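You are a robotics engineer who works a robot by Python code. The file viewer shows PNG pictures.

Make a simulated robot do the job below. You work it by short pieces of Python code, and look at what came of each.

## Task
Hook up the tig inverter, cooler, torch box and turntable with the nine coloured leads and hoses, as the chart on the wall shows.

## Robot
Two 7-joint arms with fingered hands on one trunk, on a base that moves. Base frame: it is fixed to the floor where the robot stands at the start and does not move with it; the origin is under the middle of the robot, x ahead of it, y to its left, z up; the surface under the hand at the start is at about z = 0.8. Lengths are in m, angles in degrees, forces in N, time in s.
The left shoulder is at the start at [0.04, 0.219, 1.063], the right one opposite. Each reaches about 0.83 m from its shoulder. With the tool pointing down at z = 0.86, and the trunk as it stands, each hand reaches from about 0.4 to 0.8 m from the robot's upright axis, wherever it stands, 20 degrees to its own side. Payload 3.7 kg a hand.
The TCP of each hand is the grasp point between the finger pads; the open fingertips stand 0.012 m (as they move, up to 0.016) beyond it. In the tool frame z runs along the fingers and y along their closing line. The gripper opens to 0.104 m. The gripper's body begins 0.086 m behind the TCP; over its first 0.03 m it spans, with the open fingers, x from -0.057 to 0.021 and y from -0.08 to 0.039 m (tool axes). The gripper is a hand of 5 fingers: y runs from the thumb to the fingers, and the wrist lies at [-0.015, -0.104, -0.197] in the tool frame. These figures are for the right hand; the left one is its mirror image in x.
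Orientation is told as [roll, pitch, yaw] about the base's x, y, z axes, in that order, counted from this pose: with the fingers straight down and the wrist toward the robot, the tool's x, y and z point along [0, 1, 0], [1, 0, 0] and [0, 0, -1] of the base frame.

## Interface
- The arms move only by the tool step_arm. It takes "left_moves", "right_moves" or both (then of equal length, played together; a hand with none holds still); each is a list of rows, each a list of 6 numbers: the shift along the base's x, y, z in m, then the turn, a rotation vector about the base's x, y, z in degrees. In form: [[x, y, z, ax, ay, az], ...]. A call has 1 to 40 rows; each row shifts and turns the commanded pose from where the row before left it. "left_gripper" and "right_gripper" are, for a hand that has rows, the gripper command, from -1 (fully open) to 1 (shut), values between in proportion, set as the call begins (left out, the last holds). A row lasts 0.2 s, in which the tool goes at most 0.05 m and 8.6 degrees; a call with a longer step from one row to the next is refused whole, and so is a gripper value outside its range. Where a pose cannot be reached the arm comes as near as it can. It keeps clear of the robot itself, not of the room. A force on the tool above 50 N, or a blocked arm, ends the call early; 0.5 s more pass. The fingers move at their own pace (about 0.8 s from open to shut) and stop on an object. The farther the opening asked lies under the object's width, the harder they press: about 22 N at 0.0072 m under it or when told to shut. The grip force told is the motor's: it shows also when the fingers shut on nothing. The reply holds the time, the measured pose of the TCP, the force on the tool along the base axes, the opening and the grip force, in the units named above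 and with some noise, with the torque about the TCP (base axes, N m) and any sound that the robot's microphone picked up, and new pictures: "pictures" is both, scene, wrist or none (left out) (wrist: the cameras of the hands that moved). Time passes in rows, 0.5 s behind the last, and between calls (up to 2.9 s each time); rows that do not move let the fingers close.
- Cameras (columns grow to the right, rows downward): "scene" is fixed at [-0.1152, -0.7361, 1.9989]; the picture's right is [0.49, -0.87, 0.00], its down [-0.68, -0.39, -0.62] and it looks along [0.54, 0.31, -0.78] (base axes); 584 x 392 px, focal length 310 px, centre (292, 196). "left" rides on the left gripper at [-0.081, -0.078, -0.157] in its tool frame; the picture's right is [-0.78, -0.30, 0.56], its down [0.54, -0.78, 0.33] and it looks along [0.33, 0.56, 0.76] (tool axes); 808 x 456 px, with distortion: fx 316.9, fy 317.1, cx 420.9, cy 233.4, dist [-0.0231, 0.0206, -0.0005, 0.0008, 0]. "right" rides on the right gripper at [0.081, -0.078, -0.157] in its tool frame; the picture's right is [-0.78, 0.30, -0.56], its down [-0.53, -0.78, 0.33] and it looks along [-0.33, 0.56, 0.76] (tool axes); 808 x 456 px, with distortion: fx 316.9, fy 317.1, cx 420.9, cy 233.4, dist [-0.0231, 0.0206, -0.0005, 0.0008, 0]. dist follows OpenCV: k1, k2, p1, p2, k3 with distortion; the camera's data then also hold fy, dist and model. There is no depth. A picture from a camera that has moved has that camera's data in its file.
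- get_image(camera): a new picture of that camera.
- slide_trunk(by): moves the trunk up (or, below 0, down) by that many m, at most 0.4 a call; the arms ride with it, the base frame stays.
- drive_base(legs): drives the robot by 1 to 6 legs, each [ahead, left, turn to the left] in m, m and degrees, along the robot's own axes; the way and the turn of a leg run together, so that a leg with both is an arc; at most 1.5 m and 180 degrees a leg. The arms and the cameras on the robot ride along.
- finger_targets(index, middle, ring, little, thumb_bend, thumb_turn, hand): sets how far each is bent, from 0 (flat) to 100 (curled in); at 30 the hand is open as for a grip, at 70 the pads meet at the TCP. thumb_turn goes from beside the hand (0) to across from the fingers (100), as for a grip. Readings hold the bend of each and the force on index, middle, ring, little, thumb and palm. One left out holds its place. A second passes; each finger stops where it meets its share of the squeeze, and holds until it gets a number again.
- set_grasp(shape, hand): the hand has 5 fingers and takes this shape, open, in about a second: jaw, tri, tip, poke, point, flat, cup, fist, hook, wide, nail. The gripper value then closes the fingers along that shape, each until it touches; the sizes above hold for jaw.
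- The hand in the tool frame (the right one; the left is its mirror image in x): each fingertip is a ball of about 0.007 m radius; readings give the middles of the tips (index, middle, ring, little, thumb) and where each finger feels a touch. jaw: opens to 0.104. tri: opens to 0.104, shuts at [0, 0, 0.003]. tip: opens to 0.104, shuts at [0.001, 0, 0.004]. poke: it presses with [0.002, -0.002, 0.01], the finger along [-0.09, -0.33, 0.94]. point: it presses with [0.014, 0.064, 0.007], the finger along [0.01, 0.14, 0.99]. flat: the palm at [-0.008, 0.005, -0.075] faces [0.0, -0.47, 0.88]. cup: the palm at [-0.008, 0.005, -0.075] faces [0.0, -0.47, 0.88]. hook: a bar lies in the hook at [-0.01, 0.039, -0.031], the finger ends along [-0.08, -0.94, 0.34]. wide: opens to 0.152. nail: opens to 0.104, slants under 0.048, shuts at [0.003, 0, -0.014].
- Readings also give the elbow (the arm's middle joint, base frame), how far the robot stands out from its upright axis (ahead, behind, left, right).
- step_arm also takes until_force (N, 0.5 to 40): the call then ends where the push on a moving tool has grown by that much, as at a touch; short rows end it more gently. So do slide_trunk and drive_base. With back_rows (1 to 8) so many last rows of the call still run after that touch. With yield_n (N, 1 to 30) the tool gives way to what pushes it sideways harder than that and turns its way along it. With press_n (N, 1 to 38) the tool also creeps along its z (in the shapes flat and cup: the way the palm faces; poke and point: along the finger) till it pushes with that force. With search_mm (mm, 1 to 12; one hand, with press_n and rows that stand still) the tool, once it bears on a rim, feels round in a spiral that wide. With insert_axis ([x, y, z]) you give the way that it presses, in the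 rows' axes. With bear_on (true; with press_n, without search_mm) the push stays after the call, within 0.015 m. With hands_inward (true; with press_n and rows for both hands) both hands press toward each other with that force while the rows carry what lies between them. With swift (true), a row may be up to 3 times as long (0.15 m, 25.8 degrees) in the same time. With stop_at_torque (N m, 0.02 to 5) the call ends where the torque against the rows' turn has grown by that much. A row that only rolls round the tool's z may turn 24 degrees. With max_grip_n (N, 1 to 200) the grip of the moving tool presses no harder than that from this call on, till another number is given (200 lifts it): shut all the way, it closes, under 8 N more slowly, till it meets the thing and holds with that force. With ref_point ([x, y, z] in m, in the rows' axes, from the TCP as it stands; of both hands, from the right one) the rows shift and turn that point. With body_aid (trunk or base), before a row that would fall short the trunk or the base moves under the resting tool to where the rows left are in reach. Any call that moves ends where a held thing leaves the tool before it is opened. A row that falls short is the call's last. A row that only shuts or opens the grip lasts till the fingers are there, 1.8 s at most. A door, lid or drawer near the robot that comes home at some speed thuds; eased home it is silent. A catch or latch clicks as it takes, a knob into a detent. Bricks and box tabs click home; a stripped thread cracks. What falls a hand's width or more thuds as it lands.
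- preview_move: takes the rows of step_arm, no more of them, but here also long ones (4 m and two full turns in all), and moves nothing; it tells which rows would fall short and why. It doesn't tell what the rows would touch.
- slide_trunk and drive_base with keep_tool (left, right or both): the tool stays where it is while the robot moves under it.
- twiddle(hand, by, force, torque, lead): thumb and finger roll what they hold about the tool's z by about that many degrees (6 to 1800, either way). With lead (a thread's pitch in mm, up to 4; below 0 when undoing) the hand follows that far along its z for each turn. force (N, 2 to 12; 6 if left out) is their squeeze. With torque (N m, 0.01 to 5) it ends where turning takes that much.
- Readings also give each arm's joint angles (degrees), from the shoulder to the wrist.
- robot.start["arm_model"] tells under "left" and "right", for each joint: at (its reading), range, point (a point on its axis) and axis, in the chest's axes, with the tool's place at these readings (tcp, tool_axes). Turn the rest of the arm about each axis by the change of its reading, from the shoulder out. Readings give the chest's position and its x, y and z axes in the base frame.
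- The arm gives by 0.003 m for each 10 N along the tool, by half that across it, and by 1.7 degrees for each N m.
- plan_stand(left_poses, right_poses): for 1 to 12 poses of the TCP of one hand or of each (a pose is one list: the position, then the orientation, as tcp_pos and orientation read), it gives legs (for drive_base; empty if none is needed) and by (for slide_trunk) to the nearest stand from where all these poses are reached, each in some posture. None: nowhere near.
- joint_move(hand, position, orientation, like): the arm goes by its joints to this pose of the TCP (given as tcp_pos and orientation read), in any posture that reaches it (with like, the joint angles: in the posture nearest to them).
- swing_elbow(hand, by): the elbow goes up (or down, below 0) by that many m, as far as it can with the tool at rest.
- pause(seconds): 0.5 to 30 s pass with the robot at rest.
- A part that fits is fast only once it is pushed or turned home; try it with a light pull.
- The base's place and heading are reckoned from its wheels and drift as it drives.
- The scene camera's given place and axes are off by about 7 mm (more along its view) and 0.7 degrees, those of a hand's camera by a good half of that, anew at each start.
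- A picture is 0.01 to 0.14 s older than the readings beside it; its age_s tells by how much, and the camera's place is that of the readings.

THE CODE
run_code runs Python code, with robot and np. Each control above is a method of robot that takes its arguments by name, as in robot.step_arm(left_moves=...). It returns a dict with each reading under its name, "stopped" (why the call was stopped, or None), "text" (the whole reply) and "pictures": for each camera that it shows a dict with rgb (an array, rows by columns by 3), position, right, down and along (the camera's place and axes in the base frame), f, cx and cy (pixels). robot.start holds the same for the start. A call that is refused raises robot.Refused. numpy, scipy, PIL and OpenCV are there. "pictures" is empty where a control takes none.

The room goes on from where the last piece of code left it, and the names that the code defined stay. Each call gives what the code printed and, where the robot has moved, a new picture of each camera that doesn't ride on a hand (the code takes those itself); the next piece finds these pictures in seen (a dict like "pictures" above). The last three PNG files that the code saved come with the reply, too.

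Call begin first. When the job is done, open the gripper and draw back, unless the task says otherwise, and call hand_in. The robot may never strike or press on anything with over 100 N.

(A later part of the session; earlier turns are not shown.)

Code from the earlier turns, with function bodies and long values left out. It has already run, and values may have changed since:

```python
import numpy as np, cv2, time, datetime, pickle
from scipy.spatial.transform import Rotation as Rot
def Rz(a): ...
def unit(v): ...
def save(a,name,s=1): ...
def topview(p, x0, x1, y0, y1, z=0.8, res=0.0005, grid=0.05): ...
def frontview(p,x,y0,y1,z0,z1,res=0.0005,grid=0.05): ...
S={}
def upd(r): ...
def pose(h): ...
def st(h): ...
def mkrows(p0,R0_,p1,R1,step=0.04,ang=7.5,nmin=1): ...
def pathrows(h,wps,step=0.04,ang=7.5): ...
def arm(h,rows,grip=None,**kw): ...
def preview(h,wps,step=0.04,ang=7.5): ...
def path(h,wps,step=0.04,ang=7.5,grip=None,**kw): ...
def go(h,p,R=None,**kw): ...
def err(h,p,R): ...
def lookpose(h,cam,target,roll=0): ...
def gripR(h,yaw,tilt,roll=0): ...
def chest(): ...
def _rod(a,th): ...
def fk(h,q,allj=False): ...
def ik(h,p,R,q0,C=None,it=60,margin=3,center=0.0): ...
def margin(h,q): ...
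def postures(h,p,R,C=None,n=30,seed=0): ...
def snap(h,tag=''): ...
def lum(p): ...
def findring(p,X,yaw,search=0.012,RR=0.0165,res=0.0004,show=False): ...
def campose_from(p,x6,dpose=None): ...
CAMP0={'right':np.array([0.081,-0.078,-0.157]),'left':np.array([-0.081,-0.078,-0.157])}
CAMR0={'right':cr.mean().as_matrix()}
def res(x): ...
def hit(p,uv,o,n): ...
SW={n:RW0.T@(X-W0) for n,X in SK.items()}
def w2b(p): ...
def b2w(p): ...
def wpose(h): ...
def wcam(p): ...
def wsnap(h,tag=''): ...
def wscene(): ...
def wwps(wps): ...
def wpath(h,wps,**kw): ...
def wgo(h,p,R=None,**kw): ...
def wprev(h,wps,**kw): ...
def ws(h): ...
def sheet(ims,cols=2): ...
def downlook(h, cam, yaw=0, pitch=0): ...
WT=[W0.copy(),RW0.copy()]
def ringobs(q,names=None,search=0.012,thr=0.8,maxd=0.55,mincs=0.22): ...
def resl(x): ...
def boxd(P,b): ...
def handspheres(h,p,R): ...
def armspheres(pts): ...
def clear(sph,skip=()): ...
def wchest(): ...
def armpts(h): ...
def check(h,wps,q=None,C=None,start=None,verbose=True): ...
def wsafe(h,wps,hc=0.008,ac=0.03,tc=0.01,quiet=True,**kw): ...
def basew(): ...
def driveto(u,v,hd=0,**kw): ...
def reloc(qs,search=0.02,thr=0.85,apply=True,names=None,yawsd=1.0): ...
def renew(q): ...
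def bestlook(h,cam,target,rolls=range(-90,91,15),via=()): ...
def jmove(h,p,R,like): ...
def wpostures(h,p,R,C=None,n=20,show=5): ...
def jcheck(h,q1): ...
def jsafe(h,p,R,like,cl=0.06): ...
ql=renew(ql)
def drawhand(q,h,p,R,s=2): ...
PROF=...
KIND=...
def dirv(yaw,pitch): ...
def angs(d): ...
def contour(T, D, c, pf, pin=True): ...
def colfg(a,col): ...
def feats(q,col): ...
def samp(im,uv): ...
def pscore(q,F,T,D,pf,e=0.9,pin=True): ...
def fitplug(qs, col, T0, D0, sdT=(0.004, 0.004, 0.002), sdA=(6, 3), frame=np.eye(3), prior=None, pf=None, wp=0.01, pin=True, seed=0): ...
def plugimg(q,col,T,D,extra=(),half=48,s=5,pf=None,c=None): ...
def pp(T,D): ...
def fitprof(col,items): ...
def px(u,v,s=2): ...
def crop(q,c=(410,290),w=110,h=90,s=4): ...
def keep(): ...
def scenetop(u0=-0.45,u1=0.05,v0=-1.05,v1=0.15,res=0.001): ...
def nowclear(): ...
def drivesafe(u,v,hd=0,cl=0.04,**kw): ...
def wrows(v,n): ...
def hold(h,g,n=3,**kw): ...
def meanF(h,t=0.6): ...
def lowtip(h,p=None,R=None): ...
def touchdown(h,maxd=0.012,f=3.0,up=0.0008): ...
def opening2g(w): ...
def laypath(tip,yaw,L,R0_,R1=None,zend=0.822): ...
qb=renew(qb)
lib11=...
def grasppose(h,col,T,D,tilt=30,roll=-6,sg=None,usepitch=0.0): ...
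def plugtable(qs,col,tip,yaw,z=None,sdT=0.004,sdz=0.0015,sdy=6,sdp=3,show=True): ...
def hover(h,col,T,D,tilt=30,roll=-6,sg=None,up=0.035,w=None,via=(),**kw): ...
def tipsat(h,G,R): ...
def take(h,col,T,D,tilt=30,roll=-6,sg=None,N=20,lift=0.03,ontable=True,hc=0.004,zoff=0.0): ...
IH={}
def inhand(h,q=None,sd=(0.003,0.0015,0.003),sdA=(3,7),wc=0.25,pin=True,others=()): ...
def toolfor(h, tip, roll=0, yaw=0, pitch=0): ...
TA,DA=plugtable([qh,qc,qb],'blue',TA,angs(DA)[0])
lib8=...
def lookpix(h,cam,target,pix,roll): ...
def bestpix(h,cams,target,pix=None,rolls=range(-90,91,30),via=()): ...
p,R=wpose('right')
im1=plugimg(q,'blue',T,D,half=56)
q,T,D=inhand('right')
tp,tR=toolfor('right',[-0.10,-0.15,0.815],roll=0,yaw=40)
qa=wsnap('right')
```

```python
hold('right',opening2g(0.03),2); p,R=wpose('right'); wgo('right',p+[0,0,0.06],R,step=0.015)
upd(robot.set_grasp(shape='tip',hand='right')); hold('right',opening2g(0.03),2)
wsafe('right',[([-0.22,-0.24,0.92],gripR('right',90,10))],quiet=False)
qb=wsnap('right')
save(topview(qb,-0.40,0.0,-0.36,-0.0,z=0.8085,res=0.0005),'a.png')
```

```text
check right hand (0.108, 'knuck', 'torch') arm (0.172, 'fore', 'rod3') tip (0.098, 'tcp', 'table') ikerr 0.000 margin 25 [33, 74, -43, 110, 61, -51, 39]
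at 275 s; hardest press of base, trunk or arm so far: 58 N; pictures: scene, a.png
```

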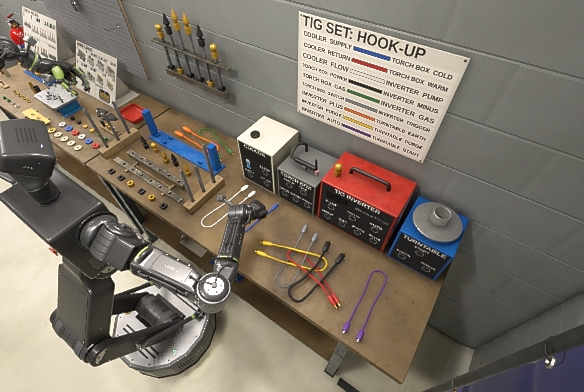

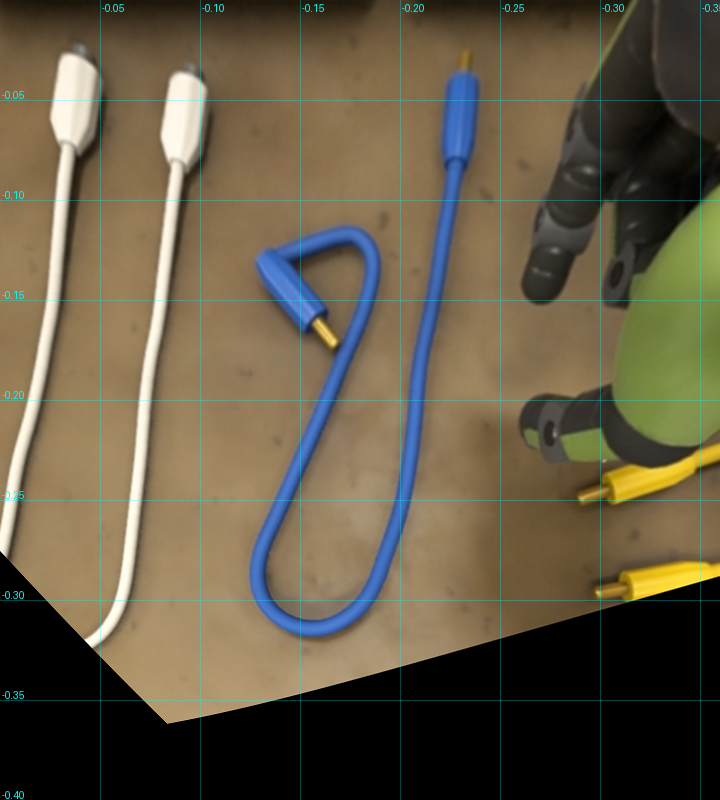

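```python
TB,DB=plugtable([qb],'blue',[-0.027,-0.233],-5)
qh=hover('right','blue',TB,DB,tilt=33,roll=0,sg=0.034,via=[([-0.12,-0.235,0.90],gripR('right',20,25))])
TB,DB=plugtable([qh,qb],'blue',TB,angs(DB)[0])
qa=take('right','blue',TB,DB,tilt=33,roll=0,sg=0.034,N=15)
ims=[plugimg(qa,'blue',TB,DB,half=56,s=4)]
for k in range(3):
    q,T,D=inhand('right'); ws('right'); ims.append(plugimg(q,'blue',T,D,half=56,s=4)); upd(robot.pause(seconds=4))
save(sheet(ims,4),'a.png')
```

```text
blue tip [-0.0284 -0.2323  0.8086] yaw -4.7 pitch 0.7 score 0.95
check right hand (0.052, 'cam', 'cooler') arm (0.133, 'fore', 'cooler') tip (0.035, 'tcp', 'table') ikerr 0.000 margin 25 [43, 24, -43, 71, -4, -89, 132]
right w [-0.0663 -0.229   0.8464] F [-0.9 -0.6 -0.2] T [0.03, -0.02, 0.0] open 0.0299 ff [0.0, 0.0, 0.0, 0.1, 0.0, 0.1] q [43, 24, -44, 72, -4, -90, 132] elb [-0.442 -0.243  1.002]
blue tip [-0.027  -0.2326  0.8081] yaw -4.9 pitch 0.7 score 0.85
STOPPED: stopped in row 9 (right hand): the force on the tool changed by as much as was asked; the commanded pose now lies on the row's line, as far along as the tool got
touch True tips low [0.8027 0.8407 0.8037]
right w [-0.0605 -0.2311  0.8126] F [ 0.1  0.5 -0.1] T [0.03, 0.03, -0.03] open 0.0112 ff [12.9, 0.0, 0.1, 0.1, 12.9, 0.1] q [42, 22, -44, 65, -6, -84, 135] elb [-0.443 -0.227  0.994]
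tips [[0.0057, 0.0097, 0.0036], [-0.0097, -0.004, -0.0544], [0.0009, -0.0137, 0.0026]]
right w [-0.0611 -0.2303  0.8417] F [-0.3 -0.4  0.2] T [-0.01, -0.01, 0.01] open 0.0117 ff [13.2, 0.0, 0.0, 0.1, 13.2, 0.1] q [43, 24, -42, 70, -5, -88, 132] elb [-0.44  -0.238  1.001]
inhand [ 0.0316 -0.0015  0.0165] tilt 24.2 skew 2.5 moved mm [ 6.1 -0.1 -5.6] score 0.77 gaps [12.6 52.6 13. ] s [32.2 67.9 32.6] | world tip [-0.0265 -0.2322  0.8451] yaw -7.7 pitch 8.9
right w [-0.0609 -0.2301  0.842 ] F [-0.2 -0.4 -0.9] T [-0.01, 0.0, 0.0] open 0.0117 ff [13.3, 0.1, 0.0, 0.0, 13.1, 0.0] q [43, 24, -42, 70, -5, -88, 132] elb [-0.44  -0.238  1.001]
inhand [ 0.0318 -0.0017  0.0158] tilt 21.2 skew 1.2 moved mm [ 0.1 -0.2 -0.7] score 0.76 gaps [12.  55.3 12.6] s [32.4 65.  32.3] | world tip [-0.0267 -0.2319  0.8457] yaw -6.4 pitch 11.9
right w [-0.0609 -0.23    0.8419] F [ 0.5 -0.1 -0.3] T [0.0, 0.01, -0.01] open 0.0117 ff [13.9, 0.0, 0.0, 0.0, 13.8, 0.0] q [43, 24, -42, 70, -5, -88, 132] elb [-0.44  -0.238  1.001]
inhand [ 0.0301 -0.0036  0.0174] tilt 22.7 skew -2.9 moved mm [-1.6 -1.9  1.6] score 0.76 gaps [11.7 55.8 12.8] s [32.4 65.4 32.6] | world tip [-0.0271 -0.2299  0.8434] yaw -2.3 pitch 10.5
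right w [-0.0609 -0.23    0.8419] F [-0.   0.1 -0.6] T [0.03, 0.02, 0.01] open 0.0117 ff [13.8, 0.0, 0.0, 0.1, 13.8, 0.0] q [43, 24, -42, 70, -5, -88, 132] elb [-0.44  -0.238  1.001]
at 301 s; hardest press of base, trunk or arm so far: 58 N; pictures: scene, a.png
```

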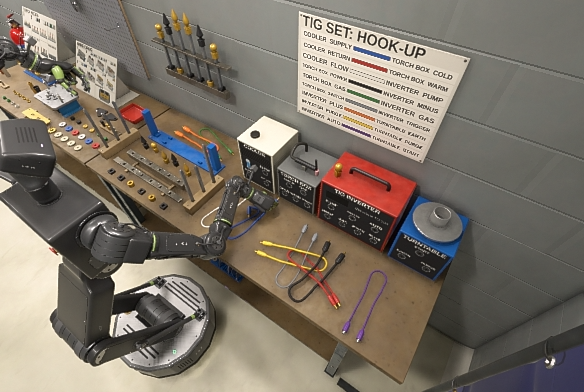

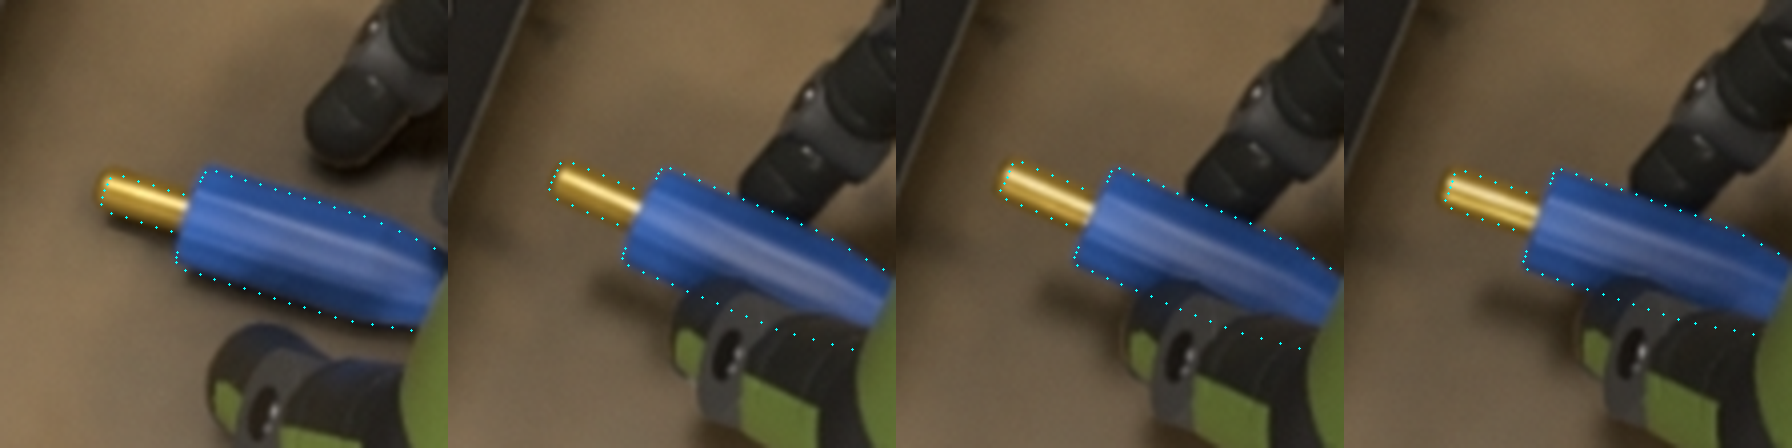

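```python
lib11=lib11.replace("ds.append(d-r-0.0068)","ds.append(d-r-0.0048)"); open('lib11.py','w').write(lib11); IH_=IH; exec(lib11); IH=IH_
q,T,D=inhand('right')
for ro in [20,30]:
    tp,tR=toolfor('right',SW['COLD']+[0.0145,0,0],roll=ro); print(ro,tp,clear(handspheres('right',tp,tR)))
tp,tR=toolfor('right',SW['COLD']+[-0.02,0,0],roll=30)
wsafe('right',[(tp,tR)],step=0.01,ang=4,quiet=False); upd(robot.pause(seconds=1))
q=wsnap('right'); reloc([q]); q=renew(q); q,T,D=inhand('right',q); im1=plugimg(q,'blue',T,D,extra=[SW['COLD']],half=64,s=5)
tp,tR=toolfor('right',SW['COLD']+[-0.006,0,0],roll=30)
wsafe('right',[(tp,tR)],step=0.005,ang=3,quiet=False)
q,T,D=inhand('right'); ws('right')
save(sheet([im1,plugimg(q,'blue',T,D,extra=[SW['COLD']],half=64,s=5)],2),'a.png')
```

```text
inhand [ 0.031  -0.0035  0.0165] tilt 24.5 skew -1.3 moved mm [ 0.9  0.1 -1. ] score 0.77 gaps [12.4 52.4 12.5] s [32.4 67.7 33.4] | world tip [-0.0269 -0.2301  0.8447] yaw -3.9 pitch 8.6
20 [-0.0206 -0.2483  0.861 ] (0.02, 'thumb', 'torch')
30 [-0.0206 -0.2485  0.8605] (0.02, 'thumb', 'torch')
check right hand (0.04, 'cam', 'cooler') arm (0.116, 'fore', 'cooler') tip (0.034, 'tcp', 'table') ikerr 0.000 margin 27 [46, 30, -25, 64, 27, -83, 112]
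reloc: too few rings 1
inhand [ 0.0292 -0.0044  0.019 ] tilt 26.8 skew -4.2 moved mm [-1.8 -0.9  2.6] score 0.68 gaps [11.6 52.9 12.3] s [32.6 69.2 32.3] | world tip [-0.0214 -0.2444  0.8583] yaw 3.8 pitch -0.6
check right hand (0.04, 'thumb', 'torch') arm (0.103, 'fore', 'cooler') tip (0.032, 'tcp', 'torch') ikerr 0.000 margin 32 [48, 27, -26, 60, 25, -82, 115]
inhand [ 0.0294 -0.0043  0.0192] tilt 26.6 skew -4.2 moved mm [0.3 0.1 0.1] score 0.72 gaps [11.5 53.2 12.5] s [32.8 69.2 32.5] | world tip [-0.006  -0.2455  0.8599] yaw -0.1 pitch 0.1
right w [-0.0403 -0.2489  0.8625] F [ 0.6  0.1 -0.7] T [0.04, 0.04, 0.01] open 0.012 ff [14.0, 0.0, 0.0, 0.0, 14.0, 0.0] q [48, 27, -26, 60, 25, -83, 114] elb [-0.428 -0.257  1.028]
at 307 s; hardest press of base, trunk or arm so far: 58 N; pictures: scene, a.png
```

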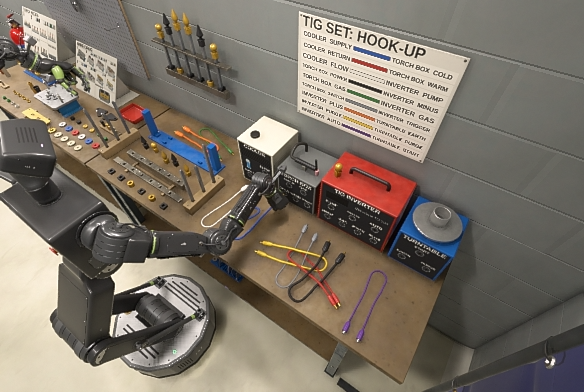

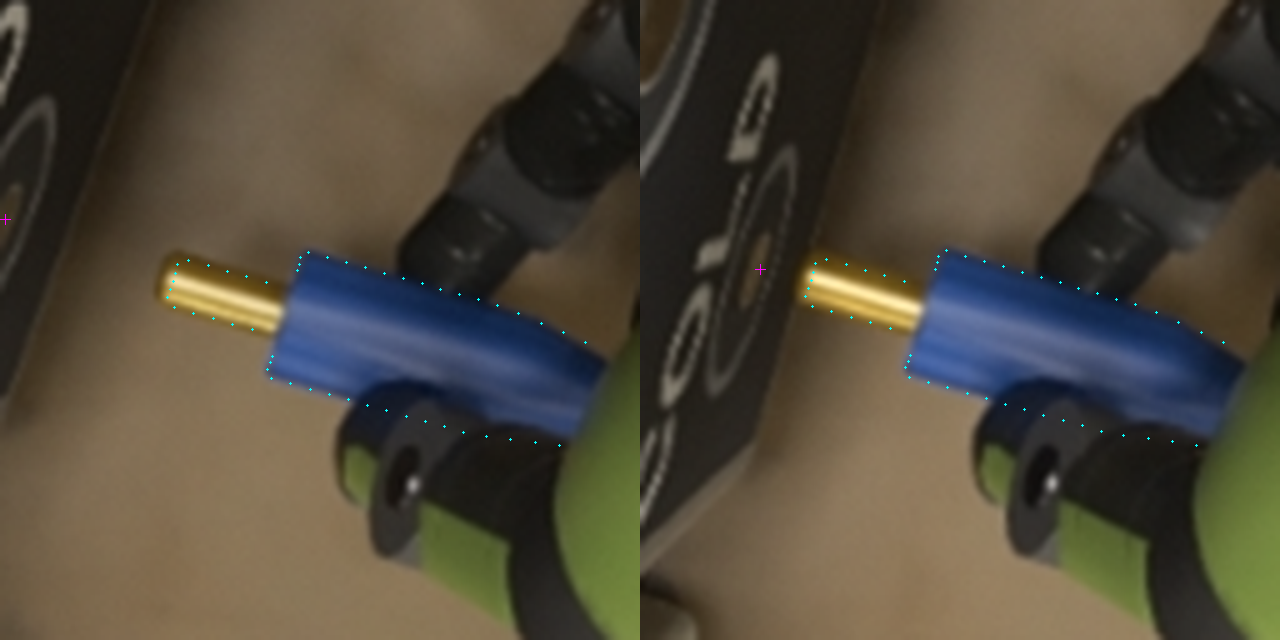

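```python
PROF['hose'][0]=0.016; PROF['hose'][3]=0.026
lib11+=r'''
def tipw(h):
    p,R=wpose(h); return p+R@IH[h]['T']
def advance(h,d,f,step=0.001):
    n=max(1,int(round(abs(d)/step))); r=arm(h,wrows([d/n,0,0],n),until_force=f); snd(r); return bool(r.get('stopped'))
def snd(r):
    for l in r['text'].split('\n'):
        if any(w in l.lower() for w in('sound','click','heard','thud','search','felt','sank','sink','snap','crept')): print('  >>',l)
'''
open('lib11.py','w').write(lib11); IH_=IH; exec(lib11); IH=IH_
q,T,D=inhand('right')
hit=advance('right',0.014,3.0); ws('right'); print(tipw('right')-SW['COLD'],meanF('right'))
q=wsnap('right'); p,R=q['wtcp']; T,D=p+R@IH['right']['T'],R@IH['right']['D']
save(plugimg(q,'blue',T,D,extra=[SW['COLD']],half=64,s=5),'a.png')
```

```text
inhand [ 0.031  -0.0043  0.019 ] tilt 25.2 skew -4.1 moved mm [ 1.5 -0.1 -0.2] score 0.73 gaps [11.5 54.1 12.5] s [34.1 69.2 33.8] | world tip [-0.0048 -0.2461  0.8605] yaw -0.8 pitch 1.3
STOPPED: stopped in row 13 (right hand): the force on the tool changed by as much as was asked; the commanded pose now lies on the row's line, as far along as the tool got
right w [-0.0297 -0.2474  0.8624] F [-1.  -0.2 -0.8] T [-0.01, 0.01, -0.02] open 0.012 ff [14.1, 0.0, 0.0, 0.1, 13.5, 0.0] q [51, 26, -26, 56, 24, -81, 114] elb [-0.417 -0.25   1.041]
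[0.0068 0.0006 0.0005] [-1.5632 -0.1468 -0.41  ]
at 312 s; hardest press of base, trunk or arm so far: 58 N; pictures: scene, a.png
```

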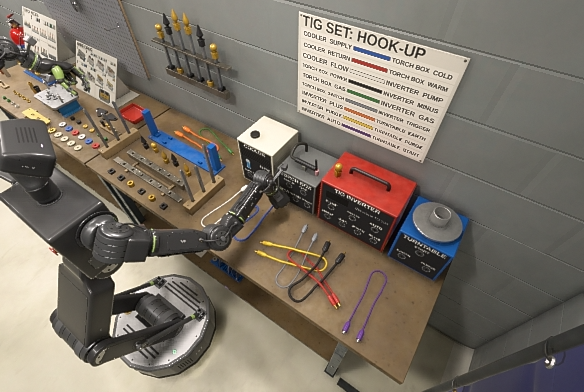

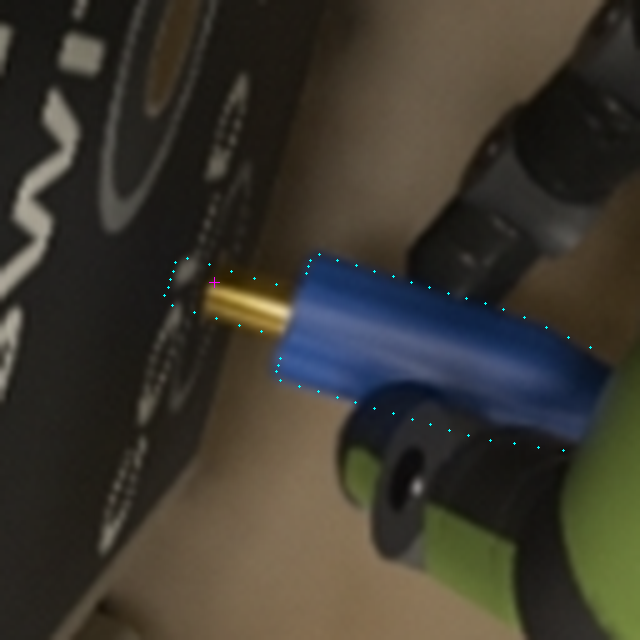

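```python
r=arm('right',wrows([0.001,0,0],14),until_force=10); ws('right'); print(r['text'].split('right_tcp_pos')[0][:200]); print(r['text'].split('chest axes')[1]); snd(r)
print(tipw('right')-SW['COLD'],meanF('right'))
q=wsnap('right'); p,R=q['wtcp']; T,D=p+R@IH['right']['T'],R@IH['right']['D']
save(plugimg(q,'blue',T,D,extra=[SW['COLD']],half=64,s=5),'a.png')
```

```text
STOPPED: stopped in row 14 (right hand): the force on the tool changed by as much as was asked; the commanded pose now lies on the row's line, as far along as the tool got
right w [-0.0231 -0.2491  0.862 ] F [-4.8  0.1  0.3] T [-0.02, -0.01, 0.03] open 0.0119 ff [13.5, 0.0, 0.0, 0.1, 14.0, 0.0] q [53, 24, -27, 51, 24, -80, 112] elb [-0.408 -0.245  1.043]
clock: 315.1
left_tcp_pos: [0.39, 0.476, 1.3282]
left_orientation: [-32.6, 10.2, 13.1]
left_ft_force: [0.5, -0.7, 0.0]
left_ft_torque: [0.0, -0.02, -0.02]
left_opening: 0.036
left_finger_force: 0.1
le
: [[0.9968, -0.0799, -0.0006], [0.0799, 0.9968, -0.0005], [0.0007, 0.0005, 1.0]]
hardest press of base, trunk or arm so far: 58 N
stops so far: 1
stopped in row 14 (right hand): the force on the tool changed by as much as was asked; the commanded pose now lies on the row's line, as far along as the tool got
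[ 0.0133 -0.001  -0.0001] [-6.1447  0.3043  0.87  ]
at 316 s; hardest press of base, trunk or arm so far: 58 N; pictures: scene, a.png
```

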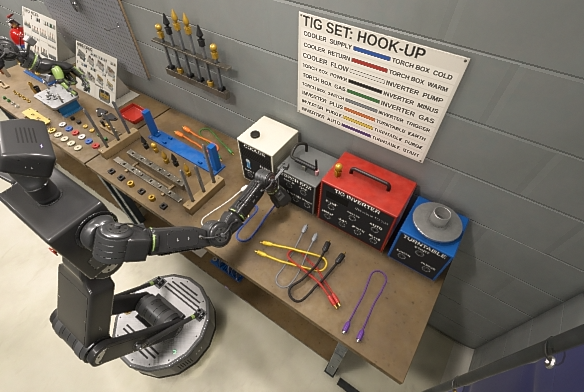

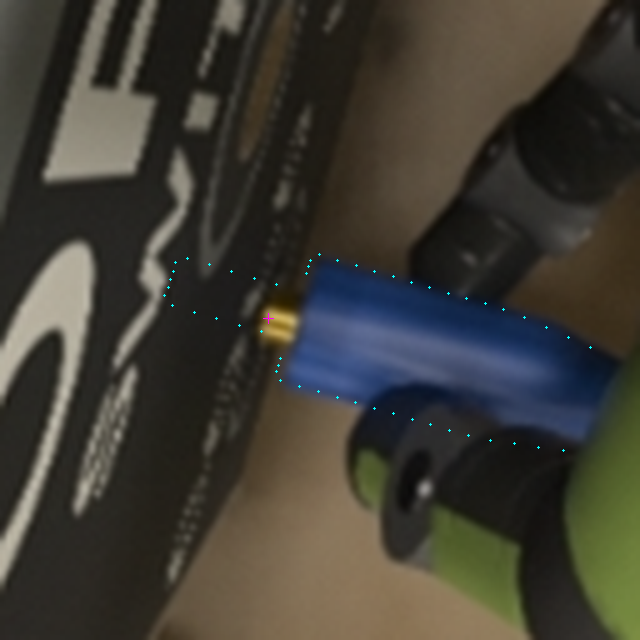

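```python
for k in range(8):
    r=arm('right',wrows([0.0015,0,0],1)+[[0]*6]*2); snd(r); F=np.array(S['right_mean force'])@WT[1]
    print(k,(tipw('right')-SW['COLD']).round(4),F.round(1),S['right_opening'],S['right_finger forces'],[l for l in r['text'].split('\n') if ':' not in l or 'sound' in l])
    if F[0]<-17 or r.get('stopped'): break
q=wsnap('right'); p,R=q['wtcp']; T,D=p+R@IH['right']['T'],R@IH['right']['D']
save(plugimg(q,'blue',T,D,extra=[SW['COLD']],half=64,s=5),'a.png')
```

```text
0 [ 0.0141 -0.0002 -0.0004] [-8.   0.   0.4] 0.0113 [12.8, 0.1, 0.0, 0.1, 13.4, 0.0] []
1 [ 0.0146 -0.0003 -0.0002] [-9.9  0.9  1. ] 0.0115 [13.0, 0.0, 0.0, 0.0, 14.1, 0.1] []
  >> heard: snap
2 [ 0.0191 -0.0021  0.001 ] [-10.1   1.    0.3] 0.0115 [12.9, 0.0, 0.0, 0.0, 14.6, 0.1] []
3 [ 0.0182 -0.001   0.0008] [-9.7  1.5  0.3] 0.0115 [13.0, 0.0, 0.0, 0.0, 14.1, 0.0] []
4 [ 0.0185 -0.0009  0.0004] [-10.9   1.6   0.9] 0.0119 [12.8, 0.0, 0.1, 0.1, 14.6, 0.1] []
5 [ 0.0195 -0.0009  0.0005] [-13.1   1.2   1.1] 0.0119 [12.9, 0.0, 0.0, 0.0, 14.8, 0.0] []
6 [ 0.021  -0.0009  0.0005] [-15.    1.9   1.9] 0.0117 [13.0, 0.0, 0.0, 0.0, 15.4, 0.0] []
7 [ 0.0227 -0.0008 -0.0002] [-15.1   2.1   1.2] 0.0117 [12.7, 0.0, 0.1, 0.0, 15.0, 0.0] []
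at 323 s; hardest press of base, trunk or arm so far: 58 N; pictures: scene, a.png
```

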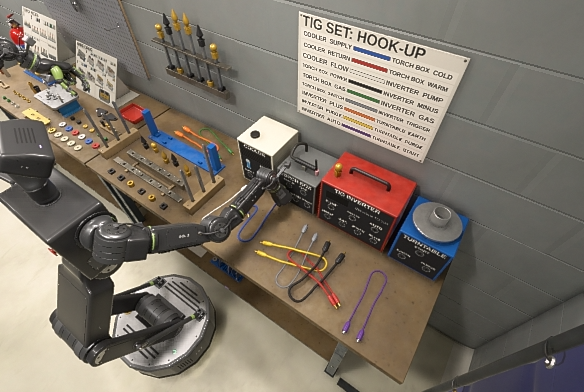

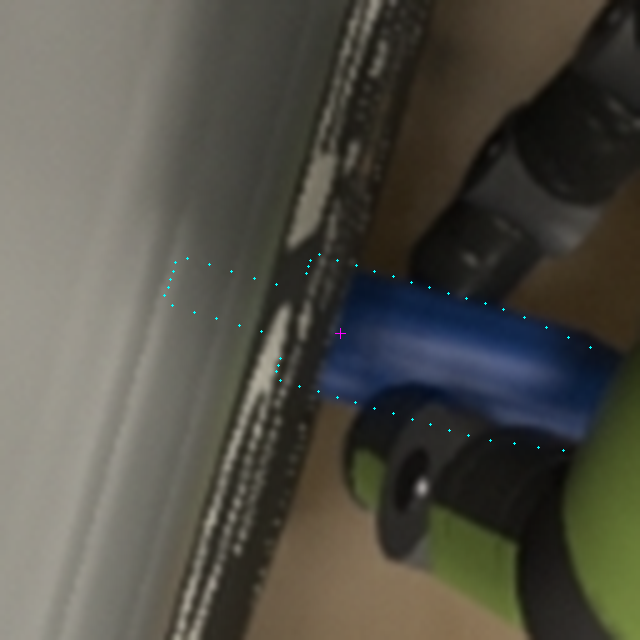

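```python
lib11+=r'''
def pulltest(h,f=3.5):
    out=[]
    for k in range(14):
        F0=np.array(S[h+'_mean force'])@WT[1] if out else np.array([-9,0,0])
        r=arm(h,wrows([-0.003 if F0[0]<-7 else -0.0012,0,0],1)+[[0]*6]*2); snd(r); F=np.array(S[h+'_mean force'])@WT[1]
        out.append((round(float(tipw(h)[0]*1e3),1),round(float(F[0]),1)))
        if F[0]>f or r.get('stopped') or (F[0]>-2 and len(out)>5 and out[-4][1]>-2 and F[0]<1): break
    print('pull (u mm, N)',out); ok=out[-1][1]>f
    if ok: arm(h,wrows([0.0015,0,0],1))
    return ok
def release(h,w=None,back=0.05):
    w=w or 2*PROF[KIND[IH[h]['col']]][2]+0.011
    r=hold(h,opening2g(w),3); snd(r); p,R=wpose(h)
    r=wpath(h,[(p-R[:,2]*0.02+[-0.004,0,0],R),(p-R[:,2]*back+[-0.02,0,0],R)],step=0.01); snd(r)
'''
open('lib11.py','w').write(lib11); IH_=IH; exec(lib11); IH=IH_
ok=pulltest('right'); print(ok)
if ok:
    release('right')
    wsafe('right',[([-0.14,-0.22,0.93],gripR('right',50,25,10))],quiet=False); qb=wsnap('right'); reloc([qb]); qb=renew(qb)
    save(qb['rgb'],'a.png',1.6)
```

```text
pull (u mm, N) [(21.9, -10.0), (21.2, -4.8), (21.0, -2.7), (20.7, -0.6), (21.0, 2.9), (20.7, 5.3)]
True
check right hand (0.069, 'thumb', 'torch') arm (0.141, 'fore', 'cooler') tip (0.059, 'tcp', 'torch') ikerr 0.000 margin 25 [33, 49, -25, 100, 41, -77, 75]
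reloc n=10 rms 0.09 px  du -0.2 dv 0.3 mm yaw 0.06 dz -0.7 ['FLOW', 'MINUS', 'POWER', 'PUMP', 'RETURN', 'SUPPLY', 'SWITCH', 'TGAS', 'TRIGGER', 'WARM']
at 333 s; hardest press of base, trunk or arm so far: 58 N; pictures: scene, a.png
```

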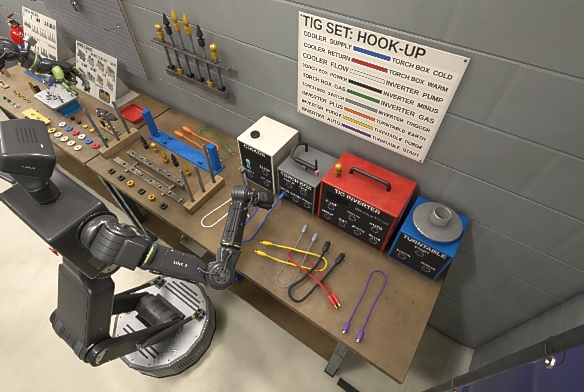

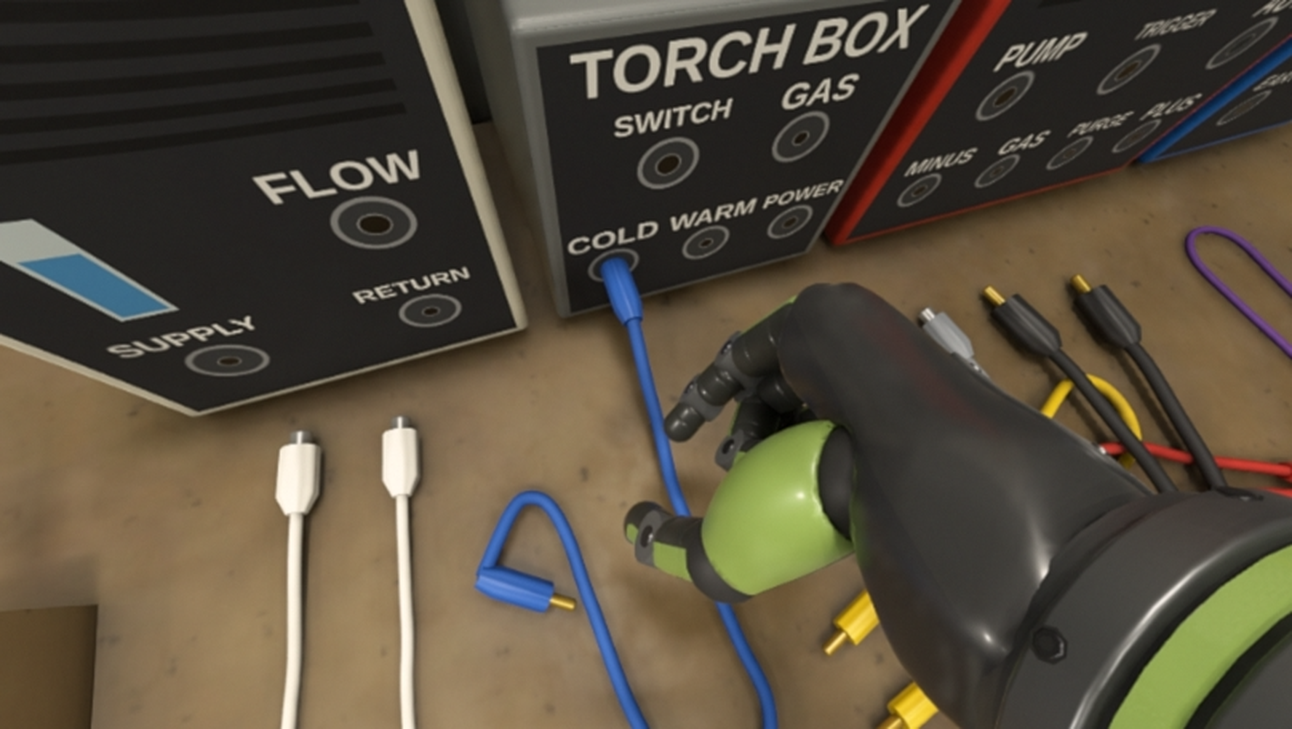

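```python
lib12=r'''
def turnplug(h,col,T,D,handyaw,dyaw,to=None,lift=0.03,N=10,via=(),w=None,tilt=0):
    # upright pinch at the middle of the body, lift, turn, set down
    pf=PROF[KIND[col]]; c=T-D*(pf[0]+pf[3]*0.62); R=gripR(h,handyaw,tilt); G=np.array([c[0],c[1],max(0.8185,c[2]+0.008)])
    wsafe(h,list(via)+[(G+[0,0,0.035],R)],grip=opening2g(w or 2*pf[2]+0.012),quiet=False,step=0.025)
    wsafe(h,[(G,R)],step=0.01,tc=-1); touchdown(h,0.012,f=2.5,up=0); hold(h,1,4,max_grip_n=N); ws(h)
    p,_=wpose(h); to=p[:2] if to is None else np.array(to)
    wgo(h,p+[0,0,lift],R,step=0.01)
    n=int(np.ceil(abs(dyaw)/45)) or 1
    wsafe(h,[(np.r_[p[:2]+(to-p[:2])*k/n,p[2]+lift],gripR(h,handyaw+dyaw*k/n,tilt)) for k in range(1,n+1)],step=0.015,ang=6,quiet=False)
    q=wsnap(h); p2,R2=wpose(h)
    wgo(h,np.r_[p2[:2],0.821],R2,step=0.008); touchdown(h,0.012,f=2.5,up=0)
    hold(h,opening2g(2*pf[2]+0.010),3); p2,R2=wpose(h); wgo(h,p2+[0,0,0.05],R2,step=0.015)
    Q=Rz(dyaw); return np.r_[to,T[2]]+Q@((T-c)*[1,1,0]),Q@D
'''
open('lib12.py','w').write(lib12); exec(lib12)
TA,DA=plugtable([qb],'blue',[-0.173,-0.168],-143)
TA,DA=turnplug('right','blue',TA,DA,angs(DA)[0]+180,165,to=[-0.11,-0.145])
ws('right'); qb=wsnap('right'); TA,DA=plugtable([qb],'blue',TA,angs(DA)[0],sdy=12,sdT=0.006)
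save(sheet([plugimg(qb,'blue',TA,DA,half=56,s=4),qb['rgb']],2),'a.png')
```

```text
blue tip [-0.1749 -0.1653  0.809 ] yaw -126.9 pitch 0.3 score 0.98
check right hand (0.068, 'cam', 'rod2') arm (0.117, 'fore', 'rod3') tip (0.042, 'tcp', 'table') ikerr 0.000 margin 21 [40, 34, -48, 97, 15, -93, 76]
STOPPED: stopped in row 11 (right hand): the force on the tool changed by as much as was asked; the commanded pose now lies on the row's line, as far along as the tool got
touch True tips low [0.8025 0.8525 0.8038]
right w [-0.153  -0.1438  0.8125] F [ 0.5 -1.1  3. ] T [-0.04, -0.03, 0.0] open 0.0085 ff [12.8, 0.1, 0.1, 0.0, 10.1, 0.0] q [37, 33, -50, 92, 12, -87, 78] elb [-0.476 -0.281  0.997]
check right hand (-0.014, 'wrist', 'cooler') arm (0.036, 'fore', 'cooler') tip (0.03, 'tcp', 'table') ikerr 0.039 margin 12 [70, 19, -60, 23, 90, -102, -126]
Traceback (most recent call last):
  File "code55", line 19, in <module>
    TA,DA=turnplug('right','blue',TA,DA,angs(DA)[0]+180,165,to=[-0.11,-0.145])
          ~~~~~~~~^^^^^^^^^^^^^^^^^^^^^^^^^^^^^^^^^^^^^^^^^^^^^^^^^^^^^^^^^^^^
RuntimeError: too close: {'hand': (-0.014, 'wrist', 'cooler'), 'arm': (0.036, 'fore', 'cooler'), 'tip': (0.03, 'tcp', 'table'), 'err': np.float64(0.038932059090366), 'margin': 12.849939924698319, 'q': array([  69.7823,   18.7905,  -59.6244,   23.    ,   89.5485, -102.1501, -125.996 ])}
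at 341 s; hardest press of base, trunk or arm so far: 58 N; pictures: scene
```

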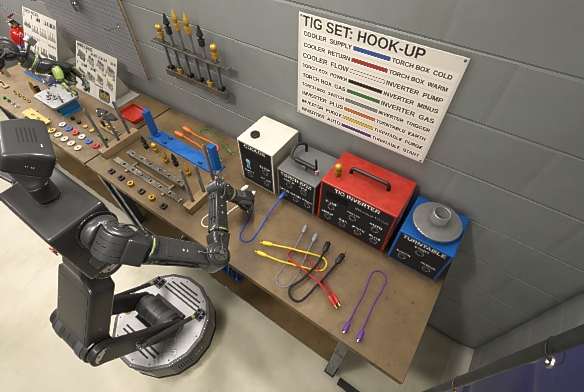

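```python
ws('right'); print(S['right_fingertips']); qa=wsnap('right'); p,R=wpose('right'); h='right'
wsafe(h,[(np.r_[p[:2]+(np.array([-0.13,-0.145])-p[:2])*k/3,p[2]],gripR(h,53+45*k,0)) for k in (1,2,3)],step=0.015,ang=6,quiet=False)
q=wsnap(h); ws(h); p2,R2=wpose(h)
wgo(h,np.r_[p2[:2],0.821],R2,step=0.008); touchdown(h,0.012,f=2.5,up=0)
hold(h,opening2g(0.027),3); p2,R2=wpose(h); wgo(h,p2+[0,0,0.06],R2,step=0.015)
wsafe(h,[([-0.14,-0.20,0.90],gripR(h,100,15))],quiet=False)
qb=wsnap('right')
save(sheet([crop(qa,w=60,h=60),crop(q,w=60,h=60),np.array(topview(qb,-0.30,0.0,-0.30,0.0,z=0.8085,res=0.000625))],3),'a.png')
```

```text
right w [-0.1537 -0.1438  0.8412] F [ 0.6 -0.4 -0.8] T [-0.02, 0.01, 0.01] open 0.0087 ff [10.4, 0.0, 0.0, 0.0, 10.4, 0.0] q [39, 33, -48, 95, 14, -92, 76] elb [-0.468 -0.279  1.008]
[[0.0019, 0.0105, 0.005], [-0.0094, -0.0029, -0.0578], [-0.0244, -0.0057, -0.0649], [-0.0376, -0.0058, -0.0706], [0.0006, -0.0146, 0.0032]]
check right hand (0.045, 'wrist', 'torch') arm (0.065, 'fore', 'torch') tip (0.03, 'tcp', 'table') ikerr 0.000 margin 27 [63, 28, -57, 37, 97, -86, -98]
right w [-0.1298 -0.1442  0.8427] F [ 0.8  0.2 -0.1] T [-0.01, -0.03, 0.01] open 0.007 ff [10.0, 0.0, 0.1, 0.0, 10.0, 0.0] q [62, 27, -54, 38, 95, -87, -97] elb [-0.389 -0.252  1.083]
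STOPPED: stopped in row 3 (right hand): the force on the tool changed by as much as was asked; the commanded pose now lies on the row's line, as far along as the tool got
touch True tips low [0.8075 0.8694 0.8084]
check right hand (0.066, 'knuck', 'cooler') arm (0.085, 'fore', 'cooler') tip (0.069, 'tcp', 'table') ikerr 0.000 margin 27 [44, 56, -46, 88, 73, -53, 15]
at 356 s; hardest press of base, trunk or arm so far: 58 N; pictures: scene, a.png
```

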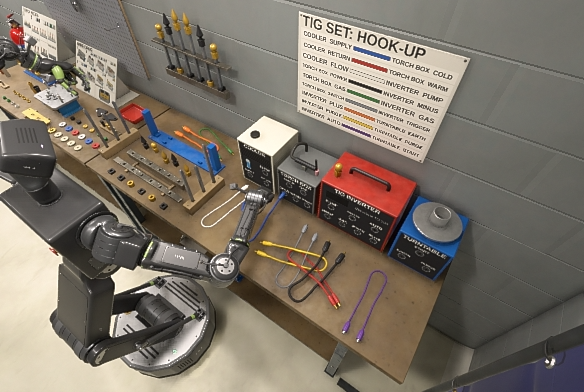

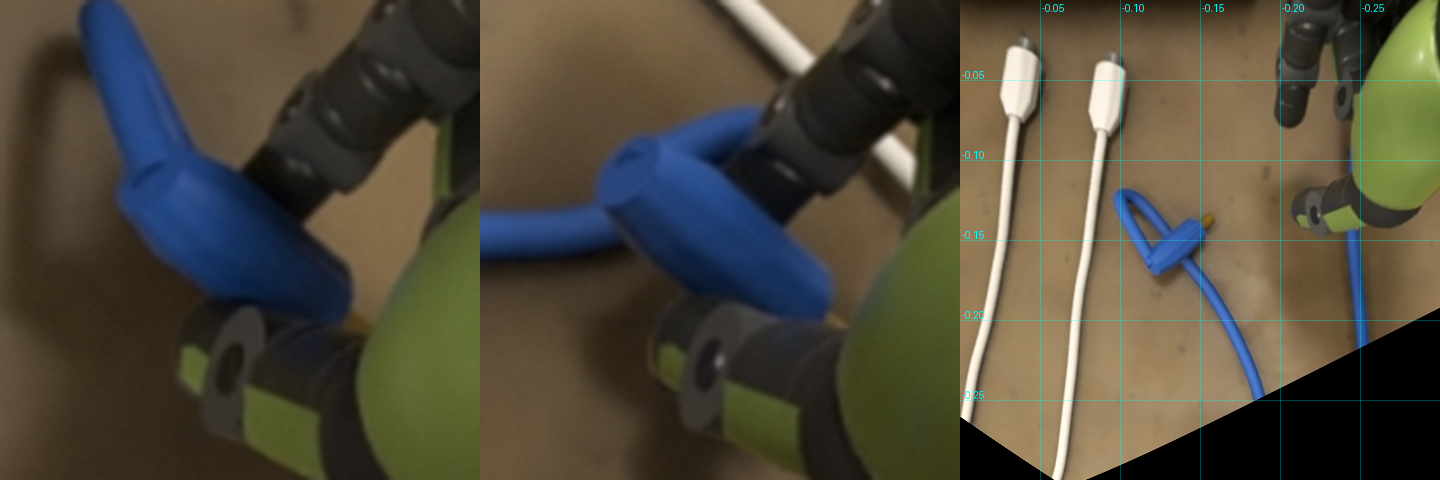

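```python
lib12+=r'''
def pinchcord(h,P,handyaw,via=(),w=0.024,tilt=0,z=None,N=10):
    R=gripR(h,handyaw,tilt); G=np.array([P[0],P[1],0.819 if z is None else z+0.004])
    wsafe(h,list(via)+[(G+[0,0,0.035],R)],grip=opening2g(w),quiet=False,step=0.03)
    wsafe(h,[(G,R)],step=0.01,tc=-1)
    if z is None: touchdown(h,0.012,f=2.5,up=0.0005)
    qa=wsnap(h); r=hold(h,1,4,max_grip_n=N); ws(h); return qa
def dragpath(tip,yaw,L,R0_,R1=None,drag=0.04,zend=0.83):
    # like laypath, but the plug is always being dragged, so that it trails; it ends with its tip at tip
    d=-dirv(yaw,0); t0=np.array([tip[0],tip[1],0.])-d*drag; w=[]; n=7
    for k in range(n):
        f=k/(n-1); hh=(L+0.008)*(1-f**1.35)+(zend-0.805)*f**1.35
        du=np.sqrt(max(L*L-hh*hh,0))*0.92+0.08*L*f+drag*f if k else 0
        R=R0_ if R1 is None else Rot.from_rotvec(Rot.from_matrix(R1@R0_.T).as_rotvec()*f).as_matrix()@R0_
        w.append((t0+d*du+[0,0,0.805+hh],R))
    return w
def letgo(h,w=0.03,up=0.05):
    hold(h,opening2g(w),3); p,R=wpose(h); wgo(h,p+[0,0,up],R,step=0.017)
'''
open('lib12.py','w').write(lib12); exec(lib12)
qa=pinchcord('right',[-0.190,-0.161],35)
p,R=wpose('right'); wsafe('right',[(p+[0.01,0,0.05],R),([-0.14,-0.15,0.96],gripR('right',45,5)),([-0.11,-0.15,1.03],gripR('right',55,10))],step=0.015,tc=0,quiet=False); upd(robot.pause(seconds=1.5))
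qb=wsnap('right'); s=wscene()
save(sheet([qb['rgb'],crop(s,c=(260,200),w=60,h=57,s=4)]),'a.png')
```

```text
check right hand (0.083, 'curl', 'table') arm (0.114, 'fore', 'rod3') tip (0.043, 'tcp', 'table') ikerr 0.000 margin 10 [43, 37, -56, 101, 18, -105, 97]
STOPPED: stopped in row 10 (right hand): the force on the tool changed by as much as was asked; the commanded pose now lies on the row's line, as far along as the tool got
touch True tips low [0.8021 0.8524 0.8028]
right w [-0.1909 -0.1609  0.8157] F [-1.5 -1.4  3.8] T [0.01, -0.01, 0.01] open 0.0 ff [0.1, 0.0, 0.0, 0.0, 0.0, 0.0] q [40, 35, -56, 96, 15, -100, 98] elb [-0.474 -0.29   1.01 ]
check right hand (0.061, 'curl', 'table') arm (0.113, 'fore', 'rod3') tip (0.021, 'tcp', 'table') ikerr 0.000 margin 9 [60, 39, -44, 98, 33, -98, 72]
at 372 s; hardest press of base, trunk or arm so far: 58 N; pictures: scene, a.png
```

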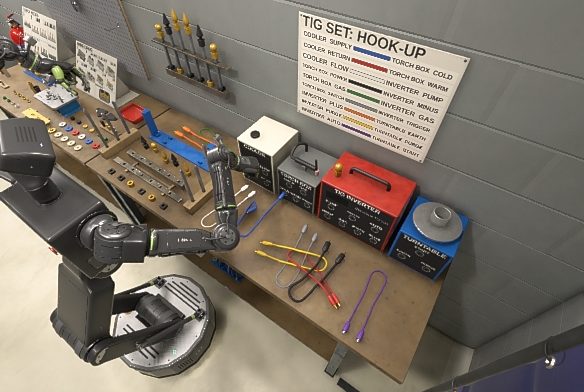

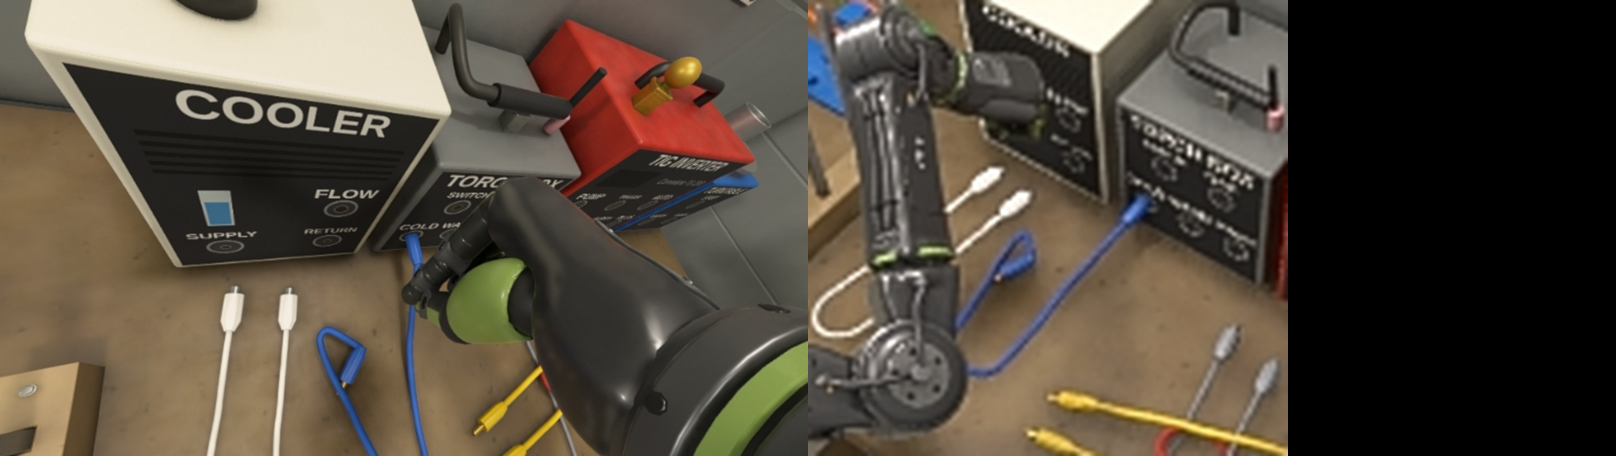

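```python
upd(robot.set_grasp(shape='tri',hand='right')); hold('right',opening2g(0.03),2)
wsafe('right',[([-0.21,-0.22,0.93],gripR('right',70,10))],quiet=False); qb=wsnap('right')
save(sheet([crop(qa,w=70,h=70,s=4),np.array(topview(qb,-0.36,0.0,-0.32,0.0,z=0.805,res=0.0005))],2),'a.png')
```

```text
check right hand (0.088, 'knuck', 'cooler') arm (0.208, 'fore', 'rod3') tip (0.114, 'tcp', 'cooler') ikerr 0.000 margin 18 [31, 64, -36, 116, 41, -71, 65]
at 379 s; hardest press of base, trunk or arm so far: 58 N; pictures: scene, a.png
```

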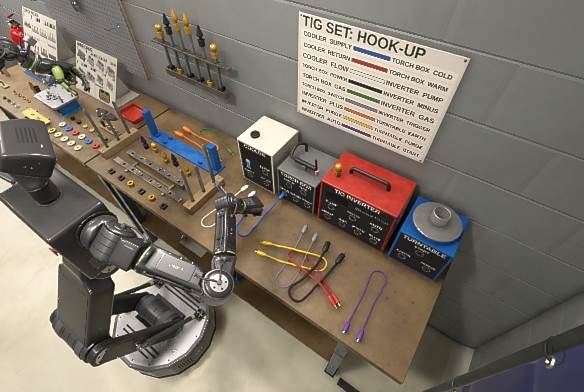

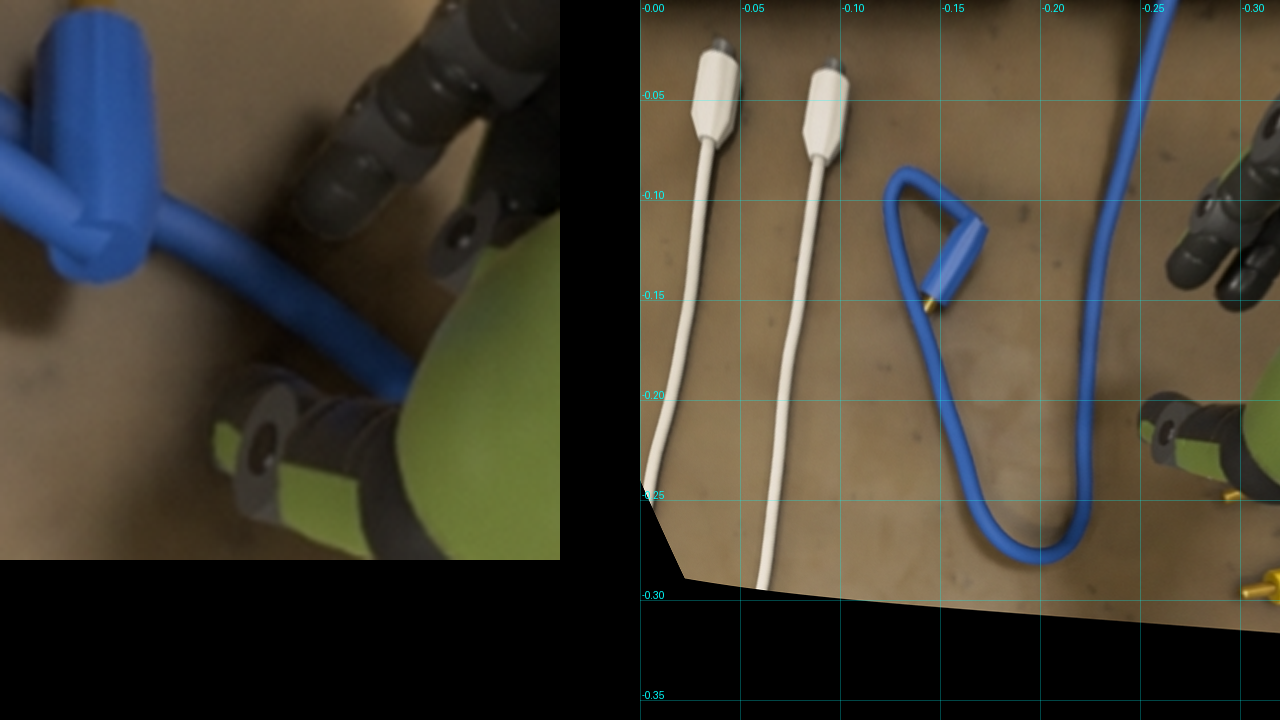

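```python
qa=pinchcord('right',[-0.195,-0.1495],17); print(S['right_fingertips'])
p,R=wpose('right'); wsafe('right',[(p+[0.0,0,0.05],R)],step=0.01,tc=0); q1=wsnap('right')
wsafe('right',[([-0.15,-0.15,0.96],gripR('right',40,10))],step=0.012,ang=4,quiet=False); q2=wsnap('right')
wsafe('right',[([-0.12,-0.15,1.04],gripR('right',55,10))],step=0.012,ang=4,quiet=False); upd(robot.pause(seconds=1.5))
qb=wsnap('right'); s=wscene()
save(sheet([crop(k,c=(380,300),w=110,h=110,s=2) for k in(q1,q2,qb)]+[crop(s,c=(255,200),w=55,h=55,s=4)],4),'a.png')
```

```text
check right hand (0.07, 'wrist', 'rod3') arm (0.085, 'fore', 'rod3') tip (0.043, 'tcp', 'table') ikerr 0.000 margin 1 [51, 33, -64, 94, 26, -114, 118]
STOPPED: stopped in row 9 (right hand): the force on the tool changed by as much as was asked; the commanded pose now lies on the row's line, as far along as the tool got
touch True tips low [0.8013 0.8011 0.8015]
right w [-0.1959 -0.1493  0.8126] F [-0.   0.4  2. ] T [0.04, 0.05, -0.01] open 0.0 ff [0.0, 0.0, 0.0, 0.0, 1.7, 0.1] q [46, 31, -62, 90, 21, -109, 116] elb [-0.446 -0.272  1.018]
[[0.0108, 0.0038, 0.0046], [-0.0093, 0.0015, 0.003], [-0.0245, -0.0067, -0.0591], [-0.0357, -0.0079, -0.0651], [0.0007, -0.0086, 0.0046]]
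check right hand (0.077, 'wrist', 'rod3') arm (0.092, 'fore', 'rod3') tip (0.068, 'tcp', 'table') ikerr 0.000 margin 1 [57, 43, -57, 105, 30, -101, 98]
check right hand (0.091, 'knuck', 'cooler') arm (0.163, 'fore', 'rod3') tip (0.112, 'tcp', 'cooler') ikerr 0.000 margin 14 [67, 44, -54, 101, 41, -96, 79]
at 397 s; hardest press of base, trunk or arm so far: 58 N; pictures: scene, a.png
```

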